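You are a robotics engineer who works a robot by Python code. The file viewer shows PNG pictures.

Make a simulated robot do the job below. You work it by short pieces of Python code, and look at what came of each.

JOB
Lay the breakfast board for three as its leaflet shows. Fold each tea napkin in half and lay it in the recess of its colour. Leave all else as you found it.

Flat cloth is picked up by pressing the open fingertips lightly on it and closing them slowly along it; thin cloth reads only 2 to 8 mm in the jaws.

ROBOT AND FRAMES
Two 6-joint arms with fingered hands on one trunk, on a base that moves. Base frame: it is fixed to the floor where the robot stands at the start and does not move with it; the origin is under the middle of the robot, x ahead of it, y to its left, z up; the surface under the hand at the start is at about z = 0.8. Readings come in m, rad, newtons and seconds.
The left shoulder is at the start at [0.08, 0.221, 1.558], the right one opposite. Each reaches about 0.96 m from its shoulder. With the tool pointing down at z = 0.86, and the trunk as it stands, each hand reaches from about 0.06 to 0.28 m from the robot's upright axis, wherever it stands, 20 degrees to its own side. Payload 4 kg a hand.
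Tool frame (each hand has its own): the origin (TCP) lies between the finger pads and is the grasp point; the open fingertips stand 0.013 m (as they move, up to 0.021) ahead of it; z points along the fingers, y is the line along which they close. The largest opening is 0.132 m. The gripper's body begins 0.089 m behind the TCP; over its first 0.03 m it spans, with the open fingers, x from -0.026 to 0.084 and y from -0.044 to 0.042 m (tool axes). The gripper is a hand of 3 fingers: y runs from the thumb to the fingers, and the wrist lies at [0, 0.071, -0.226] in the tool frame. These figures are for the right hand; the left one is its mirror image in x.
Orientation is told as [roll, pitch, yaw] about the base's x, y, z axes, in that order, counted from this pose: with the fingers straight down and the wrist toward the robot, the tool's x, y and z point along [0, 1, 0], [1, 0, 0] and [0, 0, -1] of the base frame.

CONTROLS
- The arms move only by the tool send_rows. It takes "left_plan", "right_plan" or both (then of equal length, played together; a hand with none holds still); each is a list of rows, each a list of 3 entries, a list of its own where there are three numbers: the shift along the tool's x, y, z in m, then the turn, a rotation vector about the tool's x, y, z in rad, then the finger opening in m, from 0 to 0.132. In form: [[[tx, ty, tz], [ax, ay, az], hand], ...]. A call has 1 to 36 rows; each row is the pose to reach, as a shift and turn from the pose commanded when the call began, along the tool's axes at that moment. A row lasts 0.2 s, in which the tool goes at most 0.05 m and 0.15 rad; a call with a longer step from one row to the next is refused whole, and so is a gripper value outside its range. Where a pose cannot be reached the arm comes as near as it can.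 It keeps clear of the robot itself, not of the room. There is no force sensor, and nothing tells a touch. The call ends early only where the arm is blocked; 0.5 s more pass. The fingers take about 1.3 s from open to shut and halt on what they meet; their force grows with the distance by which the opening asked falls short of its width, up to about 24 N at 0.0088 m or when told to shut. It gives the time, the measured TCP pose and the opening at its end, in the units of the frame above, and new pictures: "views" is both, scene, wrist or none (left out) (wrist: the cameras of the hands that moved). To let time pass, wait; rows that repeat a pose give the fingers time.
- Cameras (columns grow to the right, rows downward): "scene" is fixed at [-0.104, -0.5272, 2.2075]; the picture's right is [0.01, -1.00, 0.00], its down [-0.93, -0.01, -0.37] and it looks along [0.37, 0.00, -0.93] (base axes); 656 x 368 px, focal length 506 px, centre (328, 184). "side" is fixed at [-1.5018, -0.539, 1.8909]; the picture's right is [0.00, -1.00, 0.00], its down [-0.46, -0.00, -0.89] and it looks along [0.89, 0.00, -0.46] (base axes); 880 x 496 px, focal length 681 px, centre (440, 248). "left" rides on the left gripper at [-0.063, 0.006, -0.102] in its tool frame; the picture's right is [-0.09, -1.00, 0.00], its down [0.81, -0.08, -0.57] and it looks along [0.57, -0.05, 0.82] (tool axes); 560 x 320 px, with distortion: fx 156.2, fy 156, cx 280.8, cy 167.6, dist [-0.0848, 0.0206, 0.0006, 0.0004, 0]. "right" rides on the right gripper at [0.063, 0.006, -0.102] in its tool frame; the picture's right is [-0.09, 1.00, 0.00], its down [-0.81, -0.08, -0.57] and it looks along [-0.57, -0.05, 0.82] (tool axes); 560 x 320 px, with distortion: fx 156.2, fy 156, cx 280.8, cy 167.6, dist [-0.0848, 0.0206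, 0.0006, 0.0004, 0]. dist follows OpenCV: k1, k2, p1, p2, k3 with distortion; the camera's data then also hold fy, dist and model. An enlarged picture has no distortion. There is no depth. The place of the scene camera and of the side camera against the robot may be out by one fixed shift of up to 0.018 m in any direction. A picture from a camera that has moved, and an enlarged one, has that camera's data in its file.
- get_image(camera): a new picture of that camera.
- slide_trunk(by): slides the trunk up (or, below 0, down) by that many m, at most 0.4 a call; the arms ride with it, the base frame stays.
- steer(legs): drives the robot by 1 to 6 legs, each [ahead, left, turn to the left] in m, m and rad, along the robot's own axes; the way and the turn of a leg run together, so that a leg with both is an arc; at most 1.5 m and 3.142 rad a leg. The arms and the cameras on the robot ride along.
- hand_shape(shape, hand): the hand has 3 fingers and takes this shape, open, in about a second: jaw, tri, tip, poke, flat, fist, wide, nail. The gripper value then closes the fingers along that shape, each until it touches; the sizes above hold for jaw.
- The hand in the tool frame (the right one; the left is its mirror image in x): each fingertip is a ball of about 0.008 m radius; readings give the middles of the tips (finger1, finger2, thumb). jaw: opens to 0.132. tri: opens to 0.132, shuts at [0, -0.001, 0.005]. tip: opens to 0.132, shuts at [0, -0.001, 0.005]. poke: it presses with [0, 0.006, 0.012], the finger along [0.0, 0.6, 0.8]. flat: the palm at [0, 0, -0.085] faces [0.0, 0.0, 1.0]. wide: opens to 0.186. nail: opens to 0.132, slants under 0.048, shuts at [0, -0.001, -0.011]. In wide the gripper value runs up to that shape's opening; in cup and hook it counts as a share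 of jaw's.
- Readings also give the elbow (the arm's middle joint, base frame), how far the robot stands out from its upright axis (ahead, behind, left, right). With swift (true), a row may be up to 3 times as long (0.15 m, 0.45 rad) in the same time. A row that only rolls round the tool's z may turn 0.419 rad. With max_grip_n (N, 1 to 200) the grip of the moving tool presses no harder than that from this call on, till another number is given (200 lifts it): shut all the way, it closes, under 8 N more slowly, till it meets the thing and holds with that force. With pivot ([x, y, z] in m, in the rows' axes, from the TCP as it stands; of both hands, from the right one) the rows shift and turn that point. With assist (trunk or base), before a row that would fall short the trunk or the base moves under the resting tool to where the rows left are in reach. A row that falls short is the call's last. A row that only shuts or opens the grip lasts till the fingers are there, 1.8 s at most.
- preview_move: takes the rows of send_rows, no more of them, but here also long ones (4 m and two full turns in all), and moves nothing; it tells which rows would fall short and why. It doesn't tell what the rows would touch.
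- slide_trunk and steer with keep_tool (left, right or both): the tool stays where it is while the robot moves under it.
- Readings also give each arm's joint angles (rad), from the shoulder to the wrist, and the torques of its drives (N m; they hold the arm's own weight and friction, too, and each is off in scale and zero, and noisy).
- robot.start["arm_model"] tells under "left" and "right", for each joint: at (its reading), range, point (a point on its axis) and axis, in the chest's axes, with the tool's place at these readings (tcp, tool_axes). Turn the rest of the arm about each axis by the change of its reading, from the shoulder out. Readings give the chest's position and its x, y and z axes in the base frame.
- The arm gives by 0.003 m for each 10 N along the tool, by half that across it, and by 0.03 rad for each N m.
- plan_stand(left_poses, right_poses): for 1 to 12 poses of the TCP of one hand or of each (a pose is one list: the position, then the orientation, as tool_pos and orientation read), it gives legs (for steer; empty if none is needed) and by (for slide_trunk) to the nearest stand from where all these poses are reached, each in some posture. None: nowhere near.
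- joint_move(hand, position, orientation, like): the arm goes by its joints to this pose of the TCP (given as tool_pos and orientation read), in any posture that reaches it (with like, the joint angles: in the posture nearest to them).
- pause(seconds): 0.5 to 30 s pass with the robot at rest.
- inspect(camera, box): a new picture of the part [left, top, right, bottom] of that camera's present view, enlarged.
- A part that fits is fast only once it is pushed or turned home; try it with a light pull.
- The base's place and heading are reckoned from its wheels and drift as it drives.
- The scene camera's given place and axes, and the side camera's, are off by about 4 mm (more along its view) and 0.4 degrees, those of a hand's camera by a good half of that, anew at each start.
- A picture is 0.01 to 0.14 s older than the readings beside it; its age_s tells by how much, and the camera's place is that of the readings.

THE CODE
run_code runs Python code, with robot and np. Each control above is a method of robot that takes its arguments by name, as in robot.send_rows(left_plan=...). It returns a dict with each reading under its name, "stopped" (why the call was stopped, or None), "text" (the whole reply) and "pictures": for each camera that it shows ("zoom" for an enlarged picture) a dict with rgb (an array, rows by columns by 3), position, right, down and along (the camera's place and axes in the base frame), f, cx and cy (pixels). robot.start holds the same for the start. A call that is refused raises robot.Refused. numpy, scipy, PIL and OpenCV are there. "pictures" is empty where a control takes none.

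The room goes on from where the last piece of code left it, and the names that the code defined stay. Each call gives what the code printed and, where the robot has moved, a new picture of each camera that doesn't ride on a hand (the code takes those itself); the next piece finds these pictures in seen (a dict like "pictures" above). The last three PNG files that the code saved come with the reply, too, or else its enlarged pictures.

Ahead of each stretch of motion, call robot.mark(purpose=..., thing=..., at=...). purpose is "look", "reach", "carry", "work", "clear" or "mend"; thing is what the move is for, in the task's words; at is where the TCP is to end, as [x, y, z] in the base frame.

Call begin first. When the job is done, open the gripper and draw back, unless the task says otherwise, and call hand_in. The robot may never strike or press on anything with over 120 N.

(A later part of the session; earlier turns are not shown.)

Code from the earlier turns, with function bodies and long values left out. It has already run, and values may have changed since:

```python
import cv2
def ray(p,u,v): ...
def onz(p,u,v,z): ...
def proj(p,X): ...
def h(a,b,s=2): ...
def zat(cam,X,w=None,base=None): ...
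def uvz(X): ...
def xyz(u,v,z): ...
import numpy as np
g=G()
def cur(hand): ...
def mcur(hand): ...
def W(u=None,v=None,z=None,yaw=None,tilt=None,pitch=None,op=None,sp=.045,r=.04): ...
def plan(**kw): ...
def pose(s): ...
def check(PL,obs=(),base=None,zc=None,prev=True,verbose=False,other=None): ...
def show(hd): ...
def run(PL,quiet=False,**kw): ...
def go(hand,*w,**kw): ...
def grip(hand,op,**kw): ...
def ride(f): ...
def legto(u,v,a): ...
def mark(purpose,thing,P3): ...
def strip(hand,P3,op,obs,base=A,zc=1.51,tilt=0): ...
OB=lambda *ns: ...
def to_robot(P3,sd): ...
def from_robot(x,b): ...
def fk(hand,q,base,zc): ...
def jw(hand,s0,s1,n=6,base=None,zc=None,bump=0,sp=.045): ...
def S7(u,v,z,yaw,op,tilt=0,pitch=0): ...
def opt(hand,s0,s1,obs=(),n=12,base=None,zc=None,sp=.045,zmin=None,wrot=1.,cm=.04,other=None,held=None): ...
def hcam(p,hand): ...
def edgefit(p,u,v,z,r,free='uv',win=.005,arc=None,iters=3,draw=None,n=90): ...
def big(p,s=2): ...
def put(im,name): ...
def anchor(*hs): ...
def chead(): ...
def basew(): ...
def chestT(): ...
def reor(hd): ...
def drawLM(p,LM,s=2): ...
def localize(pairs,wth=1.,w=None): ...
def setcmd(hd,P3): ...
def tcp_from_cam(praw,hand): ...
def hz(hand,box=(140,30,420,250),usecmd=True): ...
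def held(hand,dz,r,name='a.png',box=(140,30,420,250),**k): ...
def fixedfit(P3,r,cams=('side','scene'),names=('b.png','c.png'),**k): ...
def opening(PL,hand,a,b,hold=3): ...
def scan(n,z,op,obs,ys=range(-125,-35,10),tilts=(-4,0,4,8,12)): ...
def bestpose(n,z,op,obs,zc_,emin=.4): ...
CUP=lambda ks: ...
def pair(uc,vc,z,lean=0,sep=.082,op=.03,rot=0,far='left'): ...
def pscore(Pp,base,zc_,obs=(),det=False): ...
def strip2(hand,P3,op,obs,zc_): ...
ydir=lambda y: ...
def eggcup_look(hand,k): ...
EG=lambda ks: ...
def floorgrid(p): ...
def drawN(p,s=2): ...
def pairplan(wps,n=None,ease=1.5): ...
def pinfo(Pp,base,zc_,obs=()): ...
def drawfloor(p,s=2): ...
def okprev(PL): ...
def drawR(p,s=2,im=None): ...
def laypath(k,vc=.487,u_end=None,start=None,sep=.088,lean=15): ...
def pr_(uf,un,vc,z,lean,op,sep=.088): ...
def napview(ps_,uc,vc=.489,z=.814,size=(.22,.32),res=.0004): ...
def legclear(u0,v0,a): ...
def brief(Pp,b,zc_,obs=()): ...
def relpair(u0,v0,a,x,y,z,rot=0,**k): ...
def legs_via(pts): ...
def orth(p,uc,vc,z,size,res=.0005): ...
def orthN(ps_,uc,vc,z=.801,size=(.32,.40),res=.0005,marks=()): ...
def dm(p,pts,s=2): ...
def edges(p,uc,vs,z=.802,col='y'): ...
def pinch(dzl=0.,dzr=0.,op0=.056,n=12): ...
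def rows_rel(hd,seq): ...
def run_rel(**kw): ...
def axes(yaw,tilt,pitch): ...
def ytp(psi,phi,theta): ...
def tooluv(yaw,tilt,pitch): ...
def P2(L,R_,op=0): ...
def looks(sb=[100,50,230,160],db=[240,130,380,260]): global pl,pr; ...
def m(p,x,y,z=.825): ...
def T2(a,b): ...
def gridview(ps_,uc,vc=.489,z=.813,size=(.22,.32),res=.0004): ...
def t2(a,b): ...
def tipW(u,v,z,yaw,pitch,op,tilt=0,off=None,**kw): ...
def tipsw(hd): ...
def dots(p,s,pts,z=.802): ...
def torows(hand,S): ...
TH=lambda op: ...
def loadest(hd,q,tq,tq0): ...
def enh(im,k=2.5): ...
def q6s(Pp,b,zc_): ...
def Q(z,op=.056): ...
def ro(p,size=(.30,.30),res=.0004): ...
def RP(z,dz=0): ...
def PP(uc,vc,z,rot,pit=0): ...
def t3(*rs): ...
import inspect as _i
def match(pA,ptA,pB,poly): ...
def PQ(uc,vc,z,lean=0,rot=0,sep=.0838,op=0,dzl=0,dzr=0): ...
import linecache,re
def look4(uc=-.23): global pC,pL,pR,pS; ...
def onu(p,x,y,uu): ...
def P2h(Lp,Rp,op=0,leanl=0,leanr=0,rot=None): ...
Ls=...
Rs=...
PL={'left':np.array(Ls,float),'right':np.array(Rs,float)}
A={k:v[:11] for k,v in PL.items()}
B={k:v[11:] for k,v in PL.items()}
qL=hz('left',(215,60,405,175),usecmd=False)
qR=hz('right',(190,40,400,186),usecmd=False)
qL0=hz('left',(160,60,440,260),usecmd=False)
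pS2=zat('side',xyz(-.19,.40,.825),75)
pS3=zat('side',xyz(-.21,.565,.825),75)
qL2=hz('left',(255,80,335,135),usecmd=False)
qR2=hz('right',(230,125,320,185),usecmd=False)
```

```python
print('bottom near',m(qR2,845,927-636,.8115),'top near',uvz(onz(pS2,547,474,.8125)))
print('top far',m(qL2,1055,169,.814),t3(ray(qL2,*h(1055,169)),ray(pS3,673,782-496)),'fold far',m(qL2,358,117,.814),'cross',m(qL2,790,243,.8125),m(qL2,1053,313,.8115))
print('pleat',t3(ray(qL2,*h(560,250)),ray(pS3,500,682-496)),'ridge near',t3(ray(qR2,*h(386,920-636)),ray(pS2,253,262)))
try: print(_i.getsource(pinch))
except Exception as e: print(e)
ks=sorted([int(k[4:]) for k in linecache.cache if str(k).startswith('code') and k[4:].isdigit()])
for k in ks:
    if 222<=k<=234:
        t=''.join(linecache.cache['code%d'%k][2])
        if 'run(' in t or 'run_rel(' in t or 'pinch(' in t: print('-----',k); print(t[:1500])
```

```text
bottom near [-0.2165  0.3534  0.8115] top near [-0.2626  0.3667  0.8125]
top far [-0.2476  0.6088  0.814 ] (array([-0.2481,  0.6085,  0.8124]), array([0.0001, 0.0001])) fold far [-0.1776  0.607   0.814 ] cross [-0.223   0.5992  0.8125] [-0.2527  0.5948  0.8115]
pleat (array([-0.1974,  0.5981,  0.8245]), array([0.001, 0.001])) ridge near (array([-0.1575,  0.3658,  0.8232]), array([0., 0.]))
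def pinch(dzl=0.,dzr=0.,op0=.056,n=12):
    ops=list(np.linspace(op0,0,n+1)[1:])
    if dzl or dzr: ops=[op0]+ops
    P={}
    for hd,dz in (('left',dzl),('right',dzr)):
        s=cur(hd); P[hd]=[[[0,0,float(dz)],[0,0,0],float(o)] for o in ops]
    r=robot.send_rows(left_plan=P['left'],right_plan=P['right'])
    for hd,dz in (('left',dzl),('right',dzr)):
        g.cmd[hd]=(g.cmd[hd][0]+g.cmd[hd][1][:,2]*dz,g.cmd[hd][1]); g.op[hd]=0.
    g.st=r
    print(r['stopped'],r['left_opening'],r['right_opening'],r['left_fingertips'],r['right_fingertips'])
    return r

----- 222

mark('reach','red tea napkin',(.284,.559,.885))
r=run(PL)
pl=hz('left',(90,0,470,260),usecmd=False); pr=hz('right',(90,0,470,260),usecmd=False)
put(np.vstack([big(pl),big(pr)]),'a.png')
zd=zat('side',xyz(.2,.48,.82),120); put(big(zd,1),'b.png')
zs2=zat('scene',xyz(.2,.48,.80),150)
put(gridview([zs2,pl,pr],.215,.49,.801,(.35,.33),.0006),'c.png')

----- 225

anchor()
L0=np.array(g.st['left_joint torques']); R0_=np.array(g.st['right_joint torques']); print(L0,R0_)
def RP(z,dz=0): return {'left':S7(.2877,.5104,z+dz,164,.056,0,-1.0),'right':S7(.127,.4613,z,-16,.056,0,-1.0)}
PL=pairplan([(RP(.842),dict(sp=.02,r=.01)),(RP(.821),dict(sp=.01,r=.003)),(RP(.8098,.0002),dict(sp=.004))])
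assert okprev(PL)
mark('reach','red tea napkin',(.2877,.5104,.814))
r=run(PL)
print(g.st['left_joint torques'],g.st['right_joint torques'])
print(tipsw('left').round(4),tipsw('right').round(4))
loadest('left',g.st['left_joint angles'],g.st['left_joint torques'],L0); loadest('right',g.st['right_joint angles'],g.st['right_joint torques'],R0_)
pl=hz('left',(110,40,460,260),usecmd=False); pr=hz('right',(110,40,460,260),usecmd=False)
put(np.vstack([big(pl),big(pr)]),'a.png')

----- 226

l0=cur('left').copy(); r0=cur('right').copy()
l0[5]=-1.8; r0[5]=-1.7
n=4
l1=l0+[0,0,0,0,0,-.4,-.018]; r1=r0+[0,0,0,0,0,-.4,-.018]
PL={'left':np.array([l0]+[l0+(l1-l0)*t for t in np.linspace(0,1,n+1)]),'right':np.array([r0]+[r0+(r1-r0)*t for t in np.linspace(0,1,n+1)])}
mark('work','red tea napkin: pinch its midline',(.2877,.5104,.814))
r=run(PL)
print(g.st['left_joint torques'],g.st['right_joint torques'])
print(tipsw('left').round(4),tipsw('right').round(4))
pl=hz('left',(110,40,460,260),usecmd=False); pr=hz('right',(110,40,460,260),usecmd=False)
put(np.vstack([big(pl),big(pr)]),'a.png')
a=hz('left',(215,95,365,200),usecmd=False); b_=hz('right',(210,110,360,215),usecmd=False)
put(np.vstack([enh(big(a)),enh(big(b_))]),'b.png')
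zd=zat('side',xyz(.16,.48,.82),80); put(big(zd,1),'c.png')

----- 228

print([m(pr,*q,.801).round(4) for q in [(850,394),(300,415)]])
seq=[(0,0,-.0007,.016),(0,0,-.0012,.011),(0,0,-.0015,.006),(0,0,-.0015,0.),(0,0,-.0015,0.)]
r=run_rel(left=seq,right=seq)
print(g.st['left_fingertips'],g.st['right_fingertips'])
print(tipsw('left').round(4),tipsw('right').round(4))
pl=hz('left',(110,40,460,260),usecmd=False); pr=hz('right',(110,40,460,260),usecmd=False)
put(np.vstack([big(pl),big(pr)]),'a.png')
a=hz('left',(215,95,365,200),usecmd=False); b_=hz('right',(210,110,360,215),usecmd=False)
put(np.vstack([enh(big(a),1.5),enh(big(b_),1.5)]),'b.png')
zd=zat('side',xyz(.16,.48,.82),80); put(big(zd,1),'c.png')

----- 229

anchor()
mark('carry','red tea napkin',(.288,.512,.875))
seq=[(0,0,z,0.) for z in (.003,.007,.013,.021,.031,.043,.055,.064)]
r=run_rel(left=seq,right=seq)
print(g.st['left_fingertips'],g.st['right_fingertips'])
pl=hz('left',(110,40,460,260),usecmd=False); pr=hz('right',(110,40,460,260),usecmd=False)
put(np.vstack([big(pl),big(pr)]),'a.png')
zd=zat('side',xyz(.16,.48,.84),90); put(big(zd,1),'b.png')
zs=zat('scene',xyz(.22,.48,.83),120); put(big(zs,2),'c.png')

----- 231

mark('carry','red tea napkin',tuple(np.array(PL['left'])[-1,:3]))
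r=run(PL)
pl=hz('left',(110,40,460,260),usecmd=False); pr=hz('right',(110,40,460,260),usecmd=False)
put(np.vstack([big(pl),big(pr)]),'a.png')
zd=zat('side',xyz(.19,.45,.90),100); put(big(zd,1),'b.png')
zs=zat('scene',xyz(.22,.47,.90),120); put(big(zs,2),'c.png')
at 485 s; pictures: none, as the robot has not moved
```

```python
anchor()
opl=.014; opr=.026
PL=plan(left=[tipW(-.238,.592,.868,98,-7,.026,off=TH(.026),sp=.018,r=.015),tipW(-.2425,.6015,.833,103,-12,opl,off=TH(opl),sp=.012)],
        right=[W(-.226,.391,.868,-90,0,-1,.032,sp=.018,r=.015),W(-.2365,.388,.838,-90,0,-1.5,opr,sp=.012)])
print(PL['left'].round(3),PL['right'].round(3))
assert okprev(PL)
mark('mend','red tea napkin: reach the corners of its top layer',(-.228,.598,.839))
run(PL)
print(tipsw('left').round(4),tipsw('right').round(4))
def lookh(bl=(225,95,365,190),br=(205,105,375,215)):
    global qL,qR
    qL=hz('left',bl,usecmd=False); qR=hz('right',br,usecmd=False)
    ims=[]
    for p,hd in ((qL,'left'),(qR,'right')):
        im=enh(big(p),1.0)
        for t in tipsw(hd):
            w=proj(p,xyz(t[0],t[1],.8125))*2
            cv2.drawMarker(im,(int(round(w[0])),int(round(w[1]))),(0,255,255),cv2.MARKER_CROSS,14,1)
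        ims.append(im)
    put(np.vstack(ims),'c.png')
lookh()
pS=zat('side',xyz(-.22,.49,.84),130); put(pS['rgb'],'a.png')
```

```text
[[ -0.19    0.572   0.896  91.076   0.     -0.942   0.042]
 [ -0.202   0.579   0.887  94.036   0.     -3.532   0.035]
 [ -0.213   0.587   0.877  97.093   0.     -6.236   0.028]
 [ -0.22    0.591   0.865  99.344   0.     -8.353   0.023]
 [ -0.224   0.594   0.854 100.993   0.     -9.993   0.019]
 [ -0.227   0.597   0.844 102.465   0.    -11.465   0.015]
 [ -0.228   0.598   0.84  103.      0.    -12.      0.014]] [[ -0.194   0.399   0.896 -90.      0.     -0.118   0.043]
 [ -0.206   0.396   0.886 -90.      0.     -0.442   0.039]
 [ -0.218   0.393   0.874 -90.      0.     -0.79    0.035]
 [ -0.227   0.391   0.863 -90.      0.     -1.071   0.031]
 [ -0.232   0.389   0.852 -90.      0.     -1.273   0.029]
 [ -0.235   0.388   0.842 -90.      0.     -1.439   0.027]
 [ -0.236   0.388   0.838 -90.      0.     -1.5     0.026]]
left 7 rows {'wall': (284, 7), 'leaf': (120, 1), 'table': (110, 7), 'col': (108, 1), 'obj': (25, 7)} jm [1.36 1.47 0.89 2.23 0.58 0.82] |q6|min 1.14 dq 0.09
right 7 rows {'wall': (485, 1), 'leaf': (255, 1), 'table': (95, 7), 'col': (41, 1), 'obj': (199, 7)} jm [1.49 0.9  0.61 2.21 0.52 1.  ] |q6|min 1.42 dq 0.04
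arm-arm 26 mm row 1
preview: every row is in reach
left meas [ -0.2308   0.5975   0.8406 103.1451   0.168  -12.2041   0.0157] err [-0.0027 -0.0007  0.0004  0.1451  0.168  -0.2041] 
   tips [[-0.0117, 0.0135, 0.0047], [0.0117, 0.0148, 0.0049], [0.0, -0.0147, 0.0028]] q [-0.511, 0.525, 0.0, 0.902, 0.396, -1.121, 2.187] zc 1.4684
right meas [ -0.237    0.3872   0.8392 -89.2919  -0.0573  -1.4324   0.0264] err [-0.0005 -0.0008  0.0012  0.7081 -0.0573  0.0676] 
   tips [[0.0113, 0.0212, 0.0058], [-0.0118, 0.0212, 0.0044], [0.0, -0.0217, 0.0043]] q [-0.274, -0.248, 0.0, 1.845, 0.654, -1.426, 1.799] zc 1.4684
[[-0.2143  0.6057  0.8388]
 [-0.2183  0.5826  0.839 ]
 [-0.2442  0.6006  0.8348]] [[-0.2582  0.3988  0.8339]
 [-0.2584  0.3757  0.8353]
 [-0.2154  0.387   0.8344]]
at 488 s; pictures: scene, side, c.png, a.png
```

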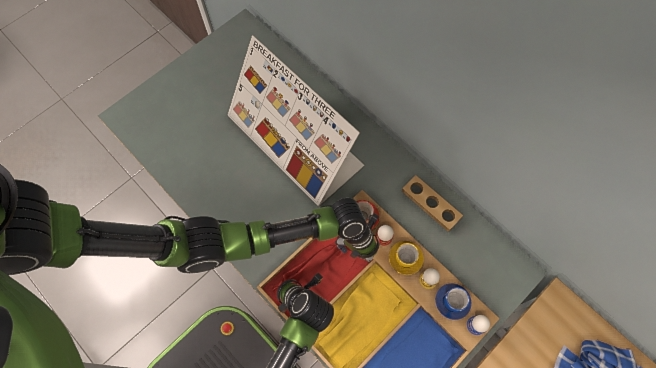

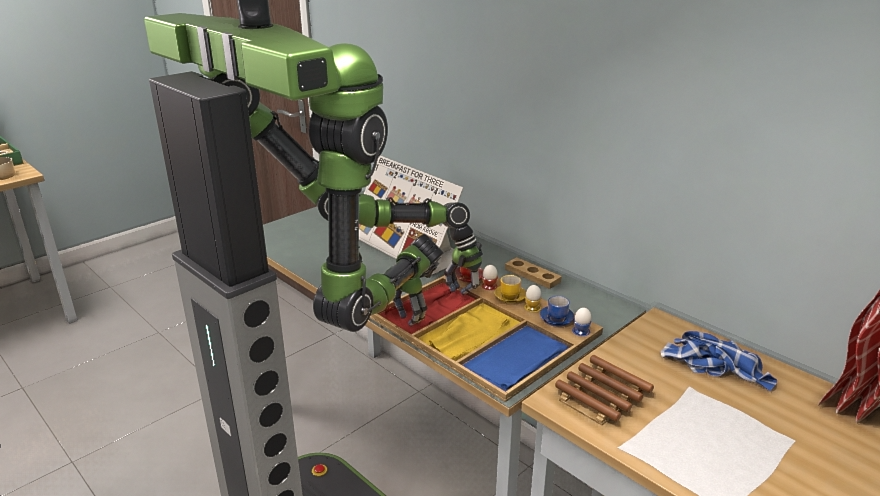

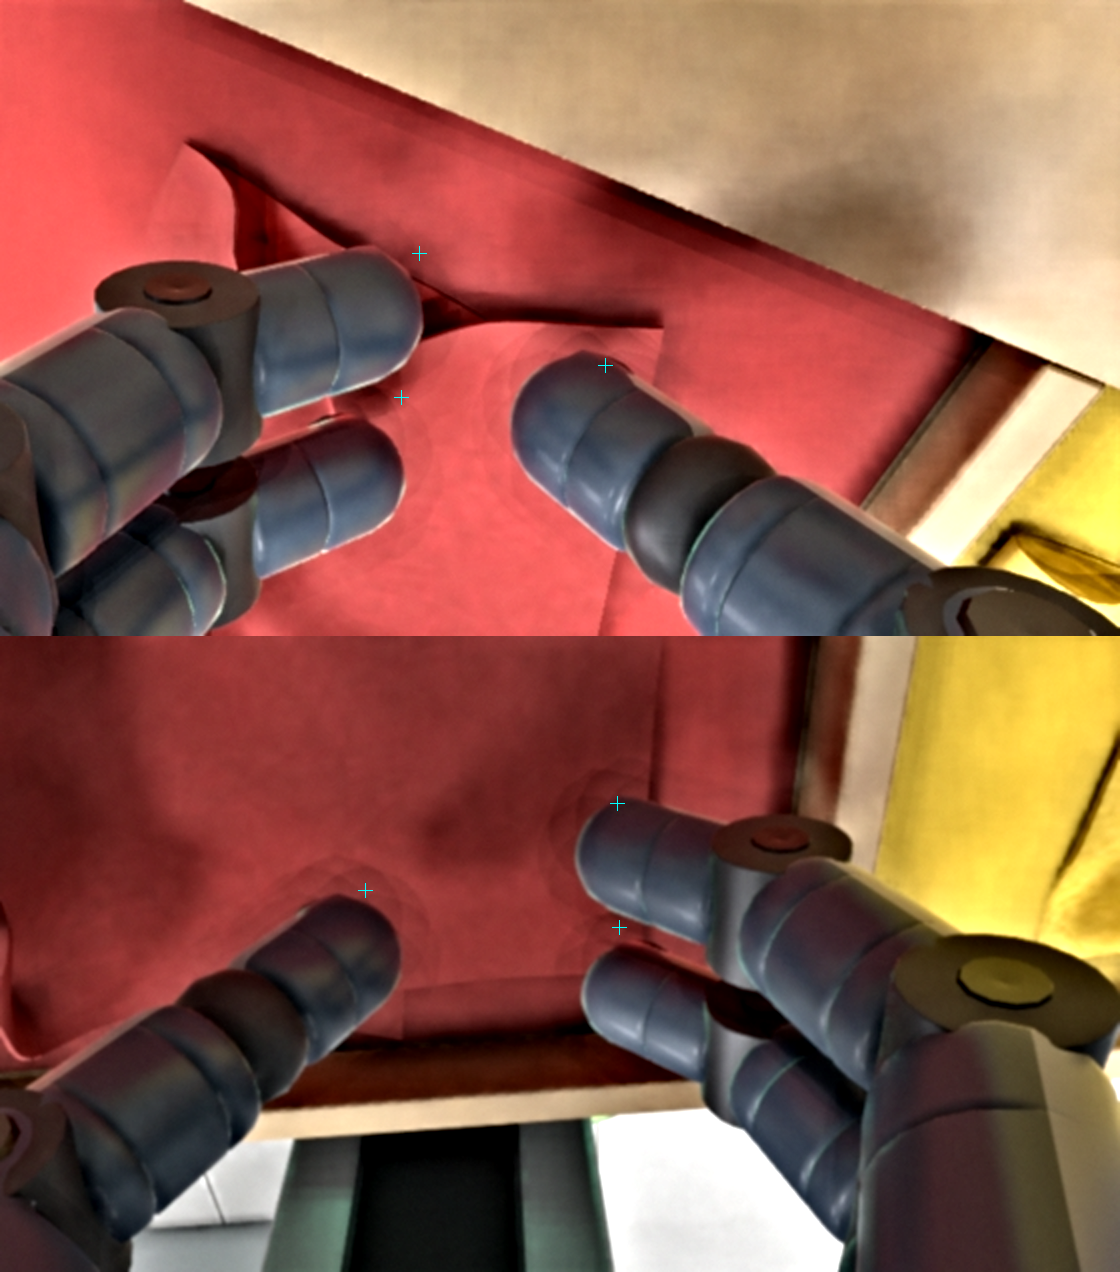

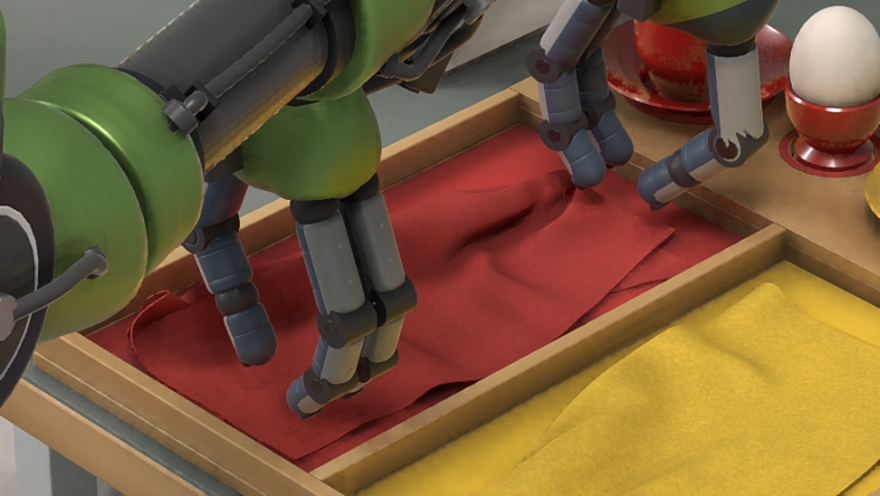

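```python
print('L corner',m(qL,663,328,.8125),'free edge',m(qL,600,630,.8125),'bottom far edge',m(qL,188,142,.812),m(qL,480,318,.8115))
print('R top edge',m(qR,655,770-636,.8125),m(qR,660,660-636,.8125),'near edge',m(qR,570,975-636,.8125),'bottom',m(qR,402,1040-636,.8115),m(qR,403,990-636,.8115))
print(tipsw('left').round(4),tipsw('right').round(4),cur('left'),cur('right'))
print(g.st['left_joint torques'],g.st['right_joint torques'])
```

```text
L corner [-0.2492  0.609   0.8125] free edge [-0.2628  0.5546  0.8125] bottom far edge [-0.1794  0.6077  0.812 ] [-0.2253  0.5995  0.8115]
R top edge [-0.2641  0.4037  0.8125] [-0.2645  0.4203  0.8125] near edge [-0.2494  0.3664  0.8125] bottom [-0.2167  0.3538  0.8115] [-0.2186  0.3653  0.8115]
[[-0.2143  0.6057  0.8388]
 [-0.2183  0.5826  0.839 ]
 [-0.2442  0.6006  0.8348]] [[-0.2582  0.3988  0.8339]
 [-0.2584  0.3757  0.8353]
 [-0.2154  0.387   0.8344]] [ -0.2281   0.5982   0.8402 103.       0.     -12.       0.014 ] [ -0.2365   0.388    0.838  -90.       0.      -1.5      0.026 ]
[-0.18, 19.63, -0.54, 6.92, 0.16, 0.17, -0.07] [0.03, 5.09, 0.77, 7.1, 0.45, 0.09, 0.09]
at 488 s; pictures: none, as the robot has not moved
```

```python
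def T7(u,v,z,yaw,pitch,op,tilt=0,off=None):
    Rm=tooluv(yaw,tilt,pitch); off=np.array(TH(op)) if off is None else np.array(off)
    p=np.array([u,v,z])-Rm@off
    return [p[0],p[1],p[2],yaw,tilt,pitch,op]
Ls=[T7(-.2425,.6022,z,103,-12,.014) for z in (.827,.821,.817,.8147,.8145)]
for t in np.linspace(0,1,6)[1:]:
    Ls.append(T7(-.2425-.0205*t,.6022+.0008*t,.8145+.001*t,103,-12+5*t,.014+.015*t))
Rs=[[-.2365,.388,z,-90,0,-1.5,.026] for z in (.836,.833,.830,.828,.826,.824,.8225,.8212,.8203,.8203)]
PL={'left':np.array(Ls),'right':np.array(Rs)}
assert okprev(PL)
mark('mend','red tea napkin: draw its far top corner out',(-.24,.598,.823))
run(PL)
print(tipsw('left').round(4),tipsw('right').round(4))
print(g.st['left_joint torques'],g.st['right_joint torques'])
lookh((205,85,375,200))
pS=zat('side',xyz(-.22,.49,.84),130); put(pS['rgb'],'a.png')
```

```text
left 10 rows {'wall': (284, 1), 'leaf': (134, 5), 'table': (88, 10), 'col': (128, 10), 'obj': (9, 5)} jm [1.36 1.63 0.8  2.37 0.89 0.83] |q6|min 1.04 dq 0.03
right 10 rows {'wall': (496, 1), 'leaf': (254, 9), 'table': (77, 9), 'col': (40, 9), 'obj': (194, 9)} jm [1.59 0.9  0.72 2.21 0.59 1.19] |q6|min 1.38 dq 0.01
arm-arm 69 mm row 10
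preview: every row is in reach
left meas [ -0.2445   0.5982   0.8253 103.2367   0.1138  -6.7036   0.0281] err [-0.0037  0.0004  0.003   0.2367  0.1138  0.2964] 
   tips [[-0.0121, 0.0197, 0.0046], [0.0119, 0.018, 0.0051], [-0.0003, -0.0215, 0.0042]] q [-0.503, 0.515, 0.0, 0.862, 0.501, -1.025, 2.112] zc 1.4674
right meas [ -0.237    0.3874   0.8236 -89.2934  -0.1719  -0.974    0.0258] err [-0.0005 -0.0006  0.0033  0.7066 -0.1719  0.526 ] 
   tips [[0.012, 0.0208, 0.0052], [-0.0118, 0.0212, 0.0044], [0.0, -0.0217, 0.0043]] q [-0.271, -0.241, 0.0, 1.794, 0.665, -1.393, 1.768] zc 1.4674
[[-0.2222  0.6054  0.823 ]
 [-0.2292  0.5824  0.8224]
 [-0.2647  0.6033  0.8186]] [[-0.2578  0.3997  0.8187]
 [-0.2584  0.3759  0.8196]
 [-0.2154  0.3872  0.8189]]
[-0.14, 16.54, -0.48, 4.65, -0.23, -0.11, -0.08] [0.24, 2.53, 0.49, 4.08, -0.51, 0.19, 0.05]
at 491 s; pictures: scene, side, c.png, a.png
```

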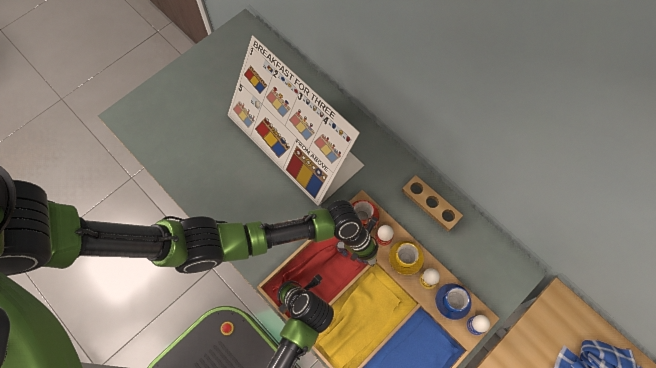

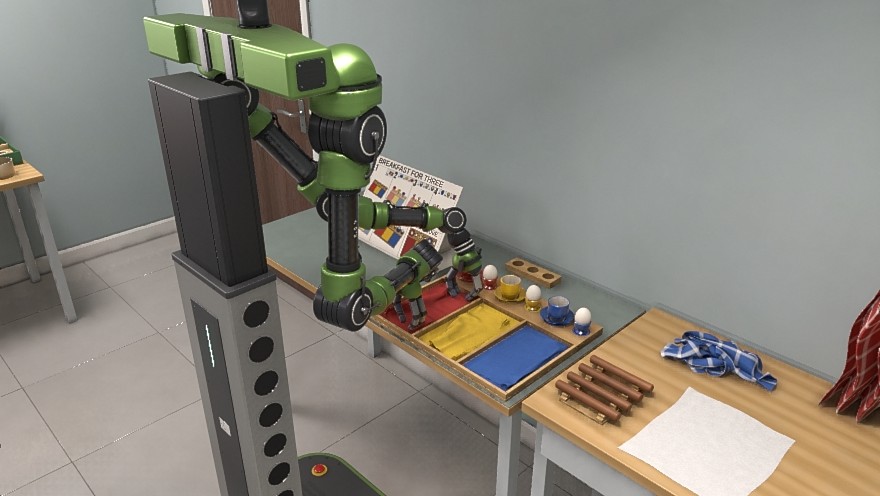

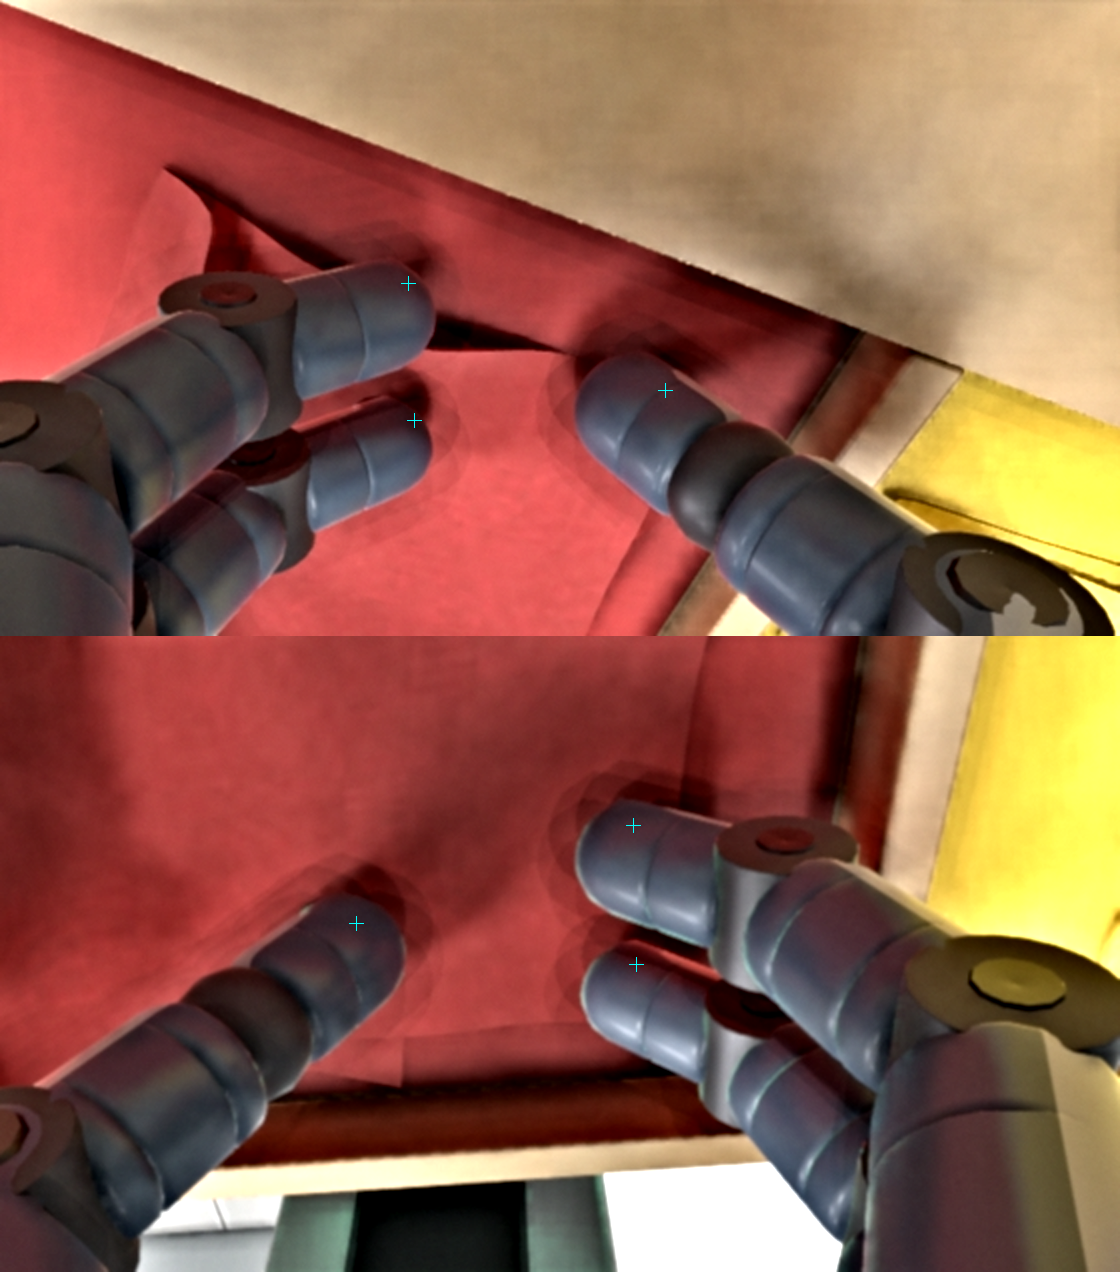

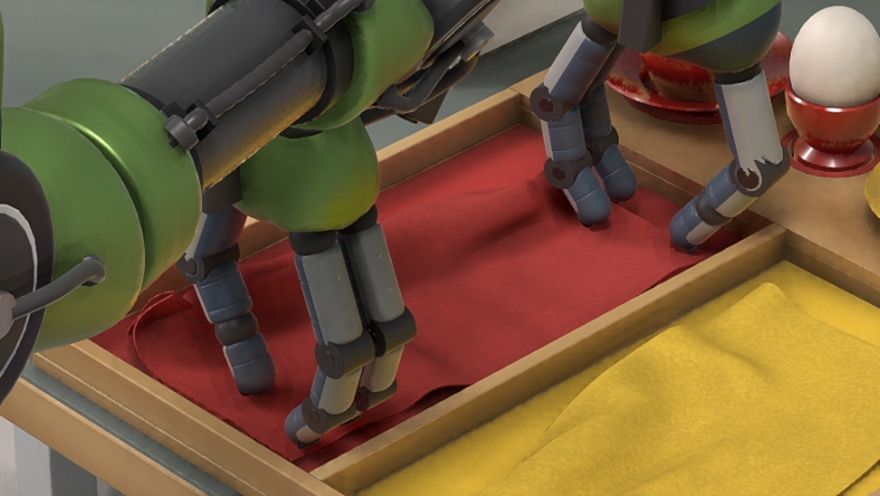

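```python
print('fold end',m(qL,165,167,.812),'top far edge',m(qL,435,350,.815),m(qL,570,353,.8125),'free edge',m(qL,650,512,.8125),m(qL,595,620,.8125))
pS2=zat('side',xyz(-.255,.595,.82),50); q=hz('left',(275,120,345,175),usecmd=False)
put(enh(pS2['rgb'],1.5),'a.png'); put(enh(big(q),1.5),'b.png')
```

```text
fold end [-0.1843  0.6093  0.812 ] top far edge [-0.2291  0.5976  0.815 ] [-0.2488  0.6037  0.8125] free edge [-0.2725  0.5804  0.8125] [-0.2736  0.5522  0.8125]
at 491 s; pictures: a.png, b.png
```

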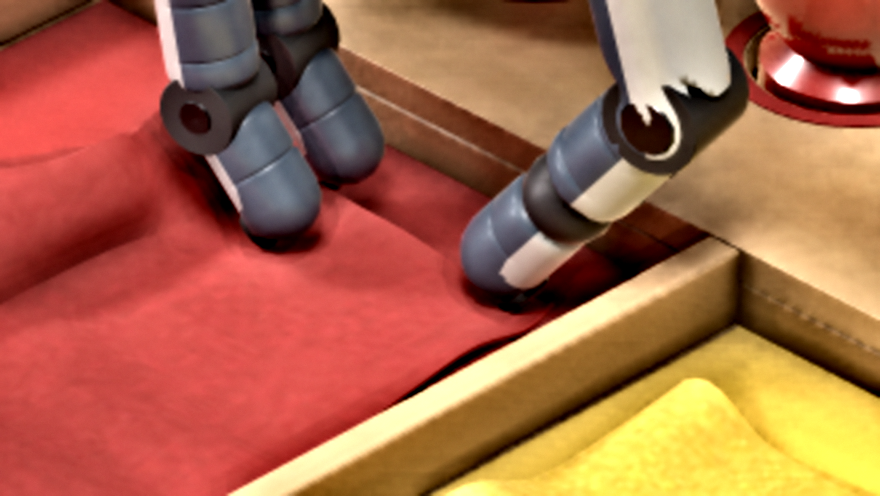

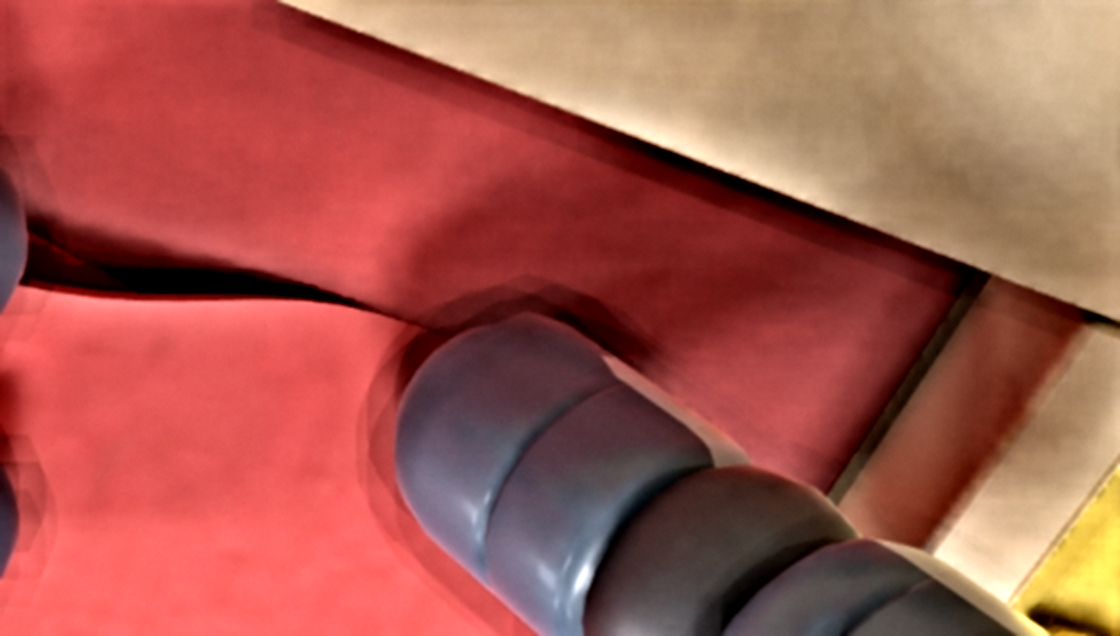

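```python
th=np.array([-.263,.603]); 
Ls=[T7(*th,.8155,103.5,-5.5,.033),T7(*th,.8152,104,-3.5,.033),T7(*th,.8150,104,-1.8,.033),T7(*th,.8150,104,-1.8,.033)]
l0=np.array(Ls[-1]); ya=np.array([np.cos(np.radians(14)),-np.sin(np.radians(14))])
opsL=[.029,.025,.021,.017,.013,.009,.005,0,0]; opsR=[.026,.026,.022,.018,.014,.010,.006,0,0]
for i,o in enumerate(opsL):
    s=l0.copy(); s[:2]+=ya*(.033-o)/2; s[2]-=.001*min(1,i/6); s[6]=o; Ls.append(s)
r0=cur('right').copy(); Rs=[r0.copy() for _ in range(4)]
for i,o in enumerate(opsR):
    s=r0.copy(); s[0]+=(.026-o)/2*.9; s[2]-=.0012*min(1,i/6); s[6]=o; Rs.append(s)
PL={'left':np.array(Ls),'right':np.array(Rs)}
assert okprev(PL)
mark('mend','red tea napkin: pinch the two corners of its top layer',(-.226,.593,.823))
run(PL)
print(tipsw('left').round(4),tipsw('right').round(4))
print(g.st['left_joint torques'],g.st['right_joint torques'])
lookh((205,85,375,200))
pS=zat('side',xyz(-.22,.49,.84),130); put(pS['rgb'],'a.png')
pS2=zat('side',xyz(-.23,.595,.825),60); pS3=zat('side',xyz(-.225,.385,.825),60); put(np.vstack([enh(pS2['rgb'],1.2),enh(pS3['rgb'],1.2)]),'b.png')
```

```text
left 13 rows {'wall': (288, 1), 'leaf': (122, 12), 'table': (78, 12), 'col': (120, 12), 'obj': (13, 1)} jm [1.38 1.57 0.87 2.27 0.96 0.91] |q6|min 1.01 dq 0.04
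right 13 rows {'wall': (496, 1), 'leaf': (247, 12), 'table': (76, 11), 'col': (40, 6), 'obj': (191, 12)} jm [1.55 0.91 0.77 2.21 0.62 1.19] |q6|min 1.36 dq 0.01
arm-arm 59 mm row 12
preview: every row is in reach
left meas [ -0.225    0.5929   0.8188 104.2071   0.2863  -1.9481   0.0051] err [-0.0027  0.      0.      0.2071  0.2863 -0.1481] 
   tips [[-0.0117, 0.0005, 0.001], [0.012, 0.003, 0.002], [-0.0004, -0.0044, -0.0005]] q [-0.45, 0.422, 0.0, 0.984, 0.59, -1.028, 2.053] zc 1.4689
right meas [ -0.225    0.3871   0.8206 -89.2931  -0.1146  -1.3178   0.0061] err [-0.0002 -0.0009  0.0015  0.7069 -0.1146  0.1822] 
   tips [[0.0119, 0.0051, 0.0019], [-0.0126, 0.0048, 0.0041], [0.0003, -0.0017, -0.0013]] q [-0.314, -0.232, 0.0, 1.778, 0.653, -1.361, 1.801] zc 1.4689
[[-0.2217  0.6041  0.8178]
 [-0.225   0.5805  0.817 ]
 [-0.2292  0.5944  0.8191]] [[-0.23    0.3991  0.8188]
 [-0.2301  0.3746  0.8166]
 [-0.2233  0.3874  0.8219]]
[0.13, 16.88, -0.61, 5.83, 0.08, 0.06, -0.09] [-0.62, 4.47, 1.05, 5.26, 0.49, 0.09, 0.1]
at 494 s; pictures: scene, side, c.png, a.png, b.png
```

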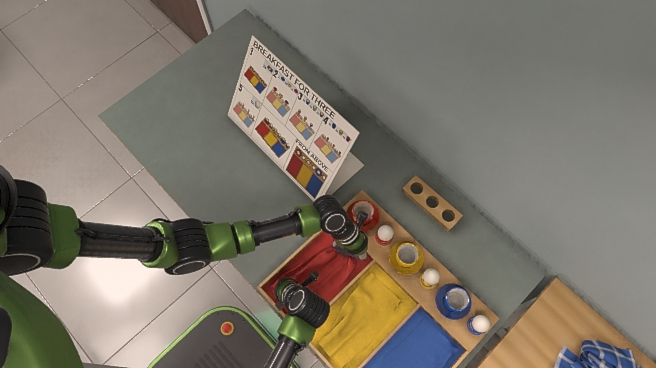

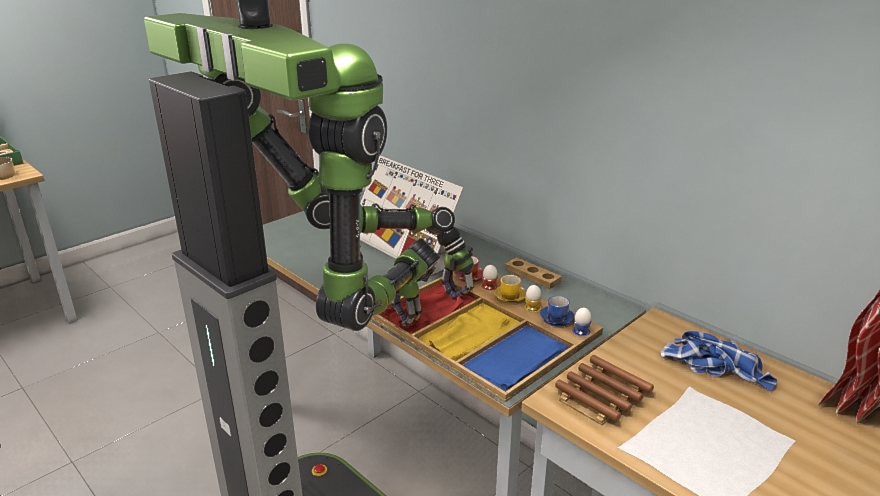

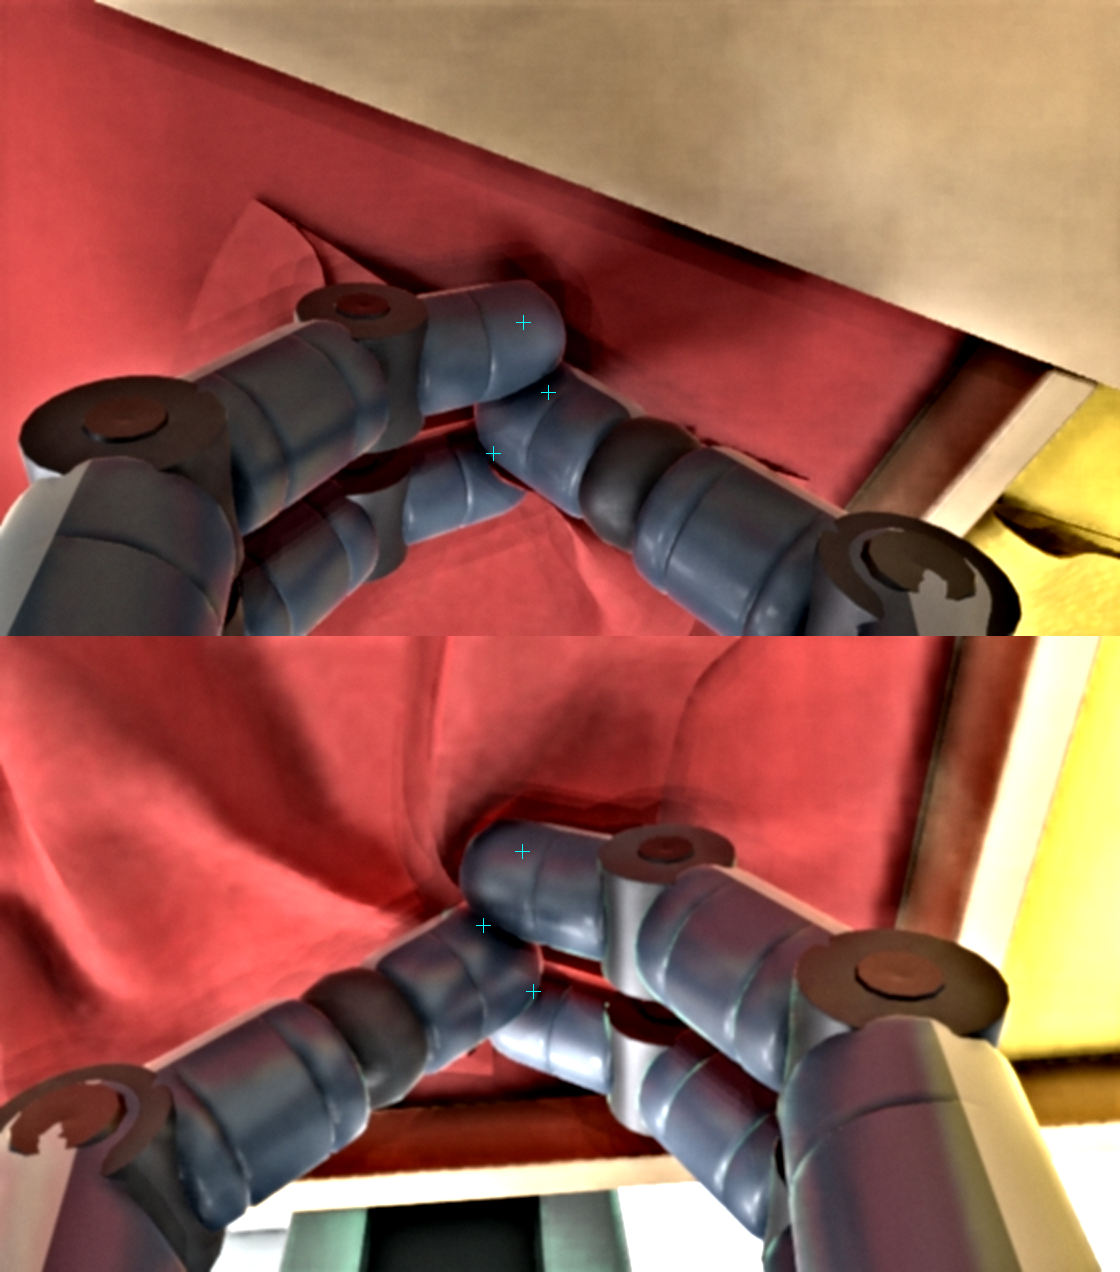

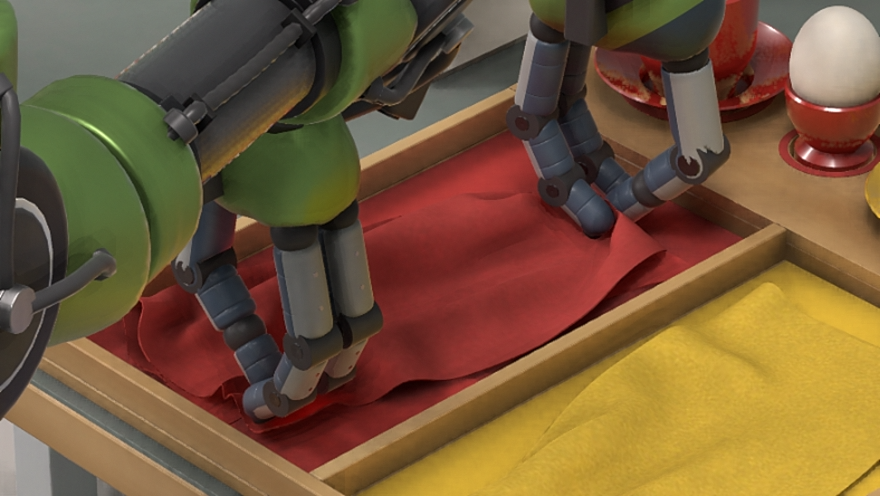

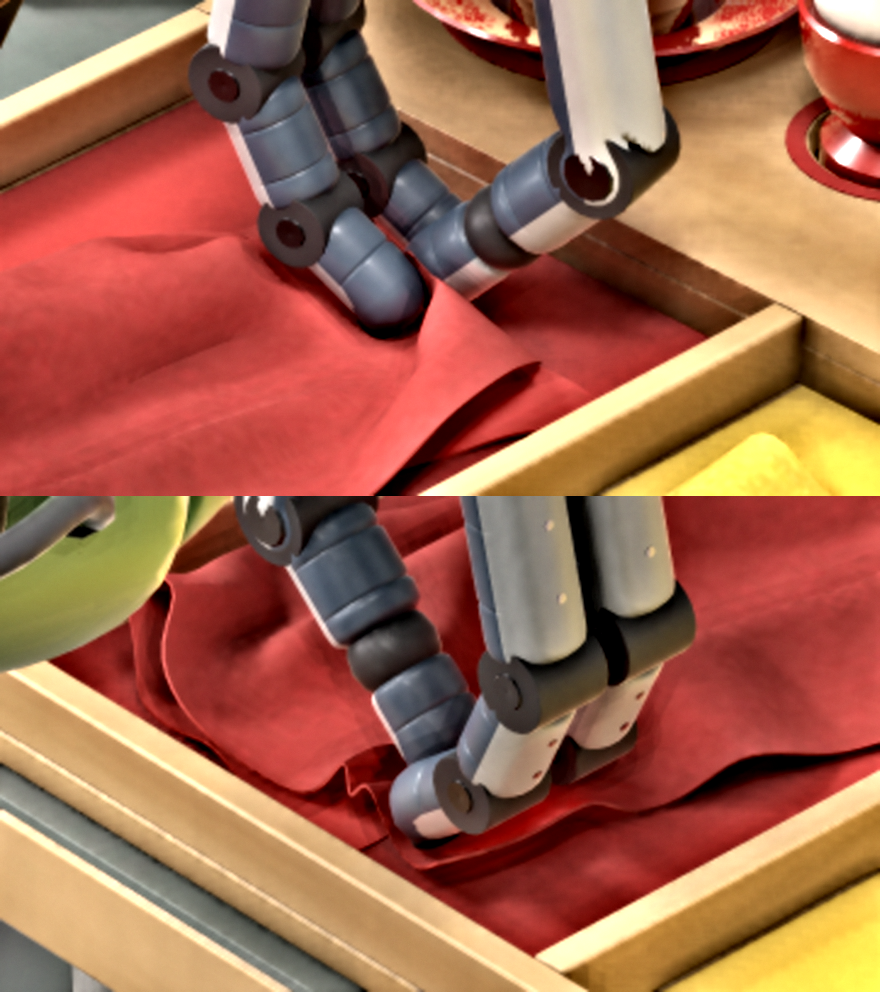

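```python
l0=cur('left').copy(); r0=cur('right').copy()
zs=[.003,.007,.013,.021,.031,.042,.051,.056]
PL={'left':np.array([l0+[z*.2,-z*.05,z,0,0,0,0] for z in zs]),'right':np.array([r0+[z*.2,0,z,0,0,0,0] for z in zs])}
assert okprev(PL)
mark('carry','red tea napkin',tuple(PL['left'][-1,:3]))
run(PL)
def look3(z=.85,w=140):
    global pS,pL,pR,pC
    pS=zat('side',xyz(-.21,.49,z),w); put(pS['rgb'],'a.png')
    pC=zat('scene',xyz(-.21,.49,.84),170); put(big(pC),'b.png')
    pL=hz('left',(170,50,430,198),usecmd=False); pR=hz('right',(160,50,420,198),usecmd=False)
    put(np.vstack([enh(big(pL),.8),enh(big(pR),.8)]),'c.png')
look3()
```

```text
left 8 rows {'wall': (294, 1), 'leaf': (121, 4), 'table': (81, 1), 'col': (112, 8), 'obj': (24, 1)} jm [1.43 1.51 0.98 2.27 0.79 0.86] |q6|min 1.05 dq 0.05
right 8 rows {'wall': (496, 1), 'leaf': (247, 1), 'table': (79, 1), 'col': (41, 1), 'obj': (192, 1)} jm [1.52 0.92 0.62 2.21 0.54 1.06] |q6|min 1.36 dq 0.03
arm-arm 57 mm row 8
preview: every row is in reach
left meas [ -0.213    0.591    0.8738 104.2071   0.2863  -1.9481   0.0027] err [-0.0018  0.0009 -0.001   0.2071  0.2863 -0.1481] 
   tips [[-0.0126, 0.0011, 0.0019], [0.012, 0.003, 0.002], [-0.0001, -0.0027, 0.0003]] q [-0.431, 0.363, 0.0, 1.237, 0.545, -1.201, 2.15] zc 1.4681
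right meas [ -0.2129   0.3878   0.8765 -89.2945  -0.1718  -1.3178   0.    ] err [ 0.0007 -0.0002  0.0014  0.7055 -0.1718  0.1822] 
   tips [[0.0115, 0.0031, 0.0047], [-0.0122, 0.0034, 0.0043], [-0.0002, -0.0004, 0.0013]] q [-0.353, -0.23, 0.0, 1.939, 0.632, -1.468, 1.929] zc 1.4681
at 500 s; pictures: scene, side, a.png, b.png, c.png
```

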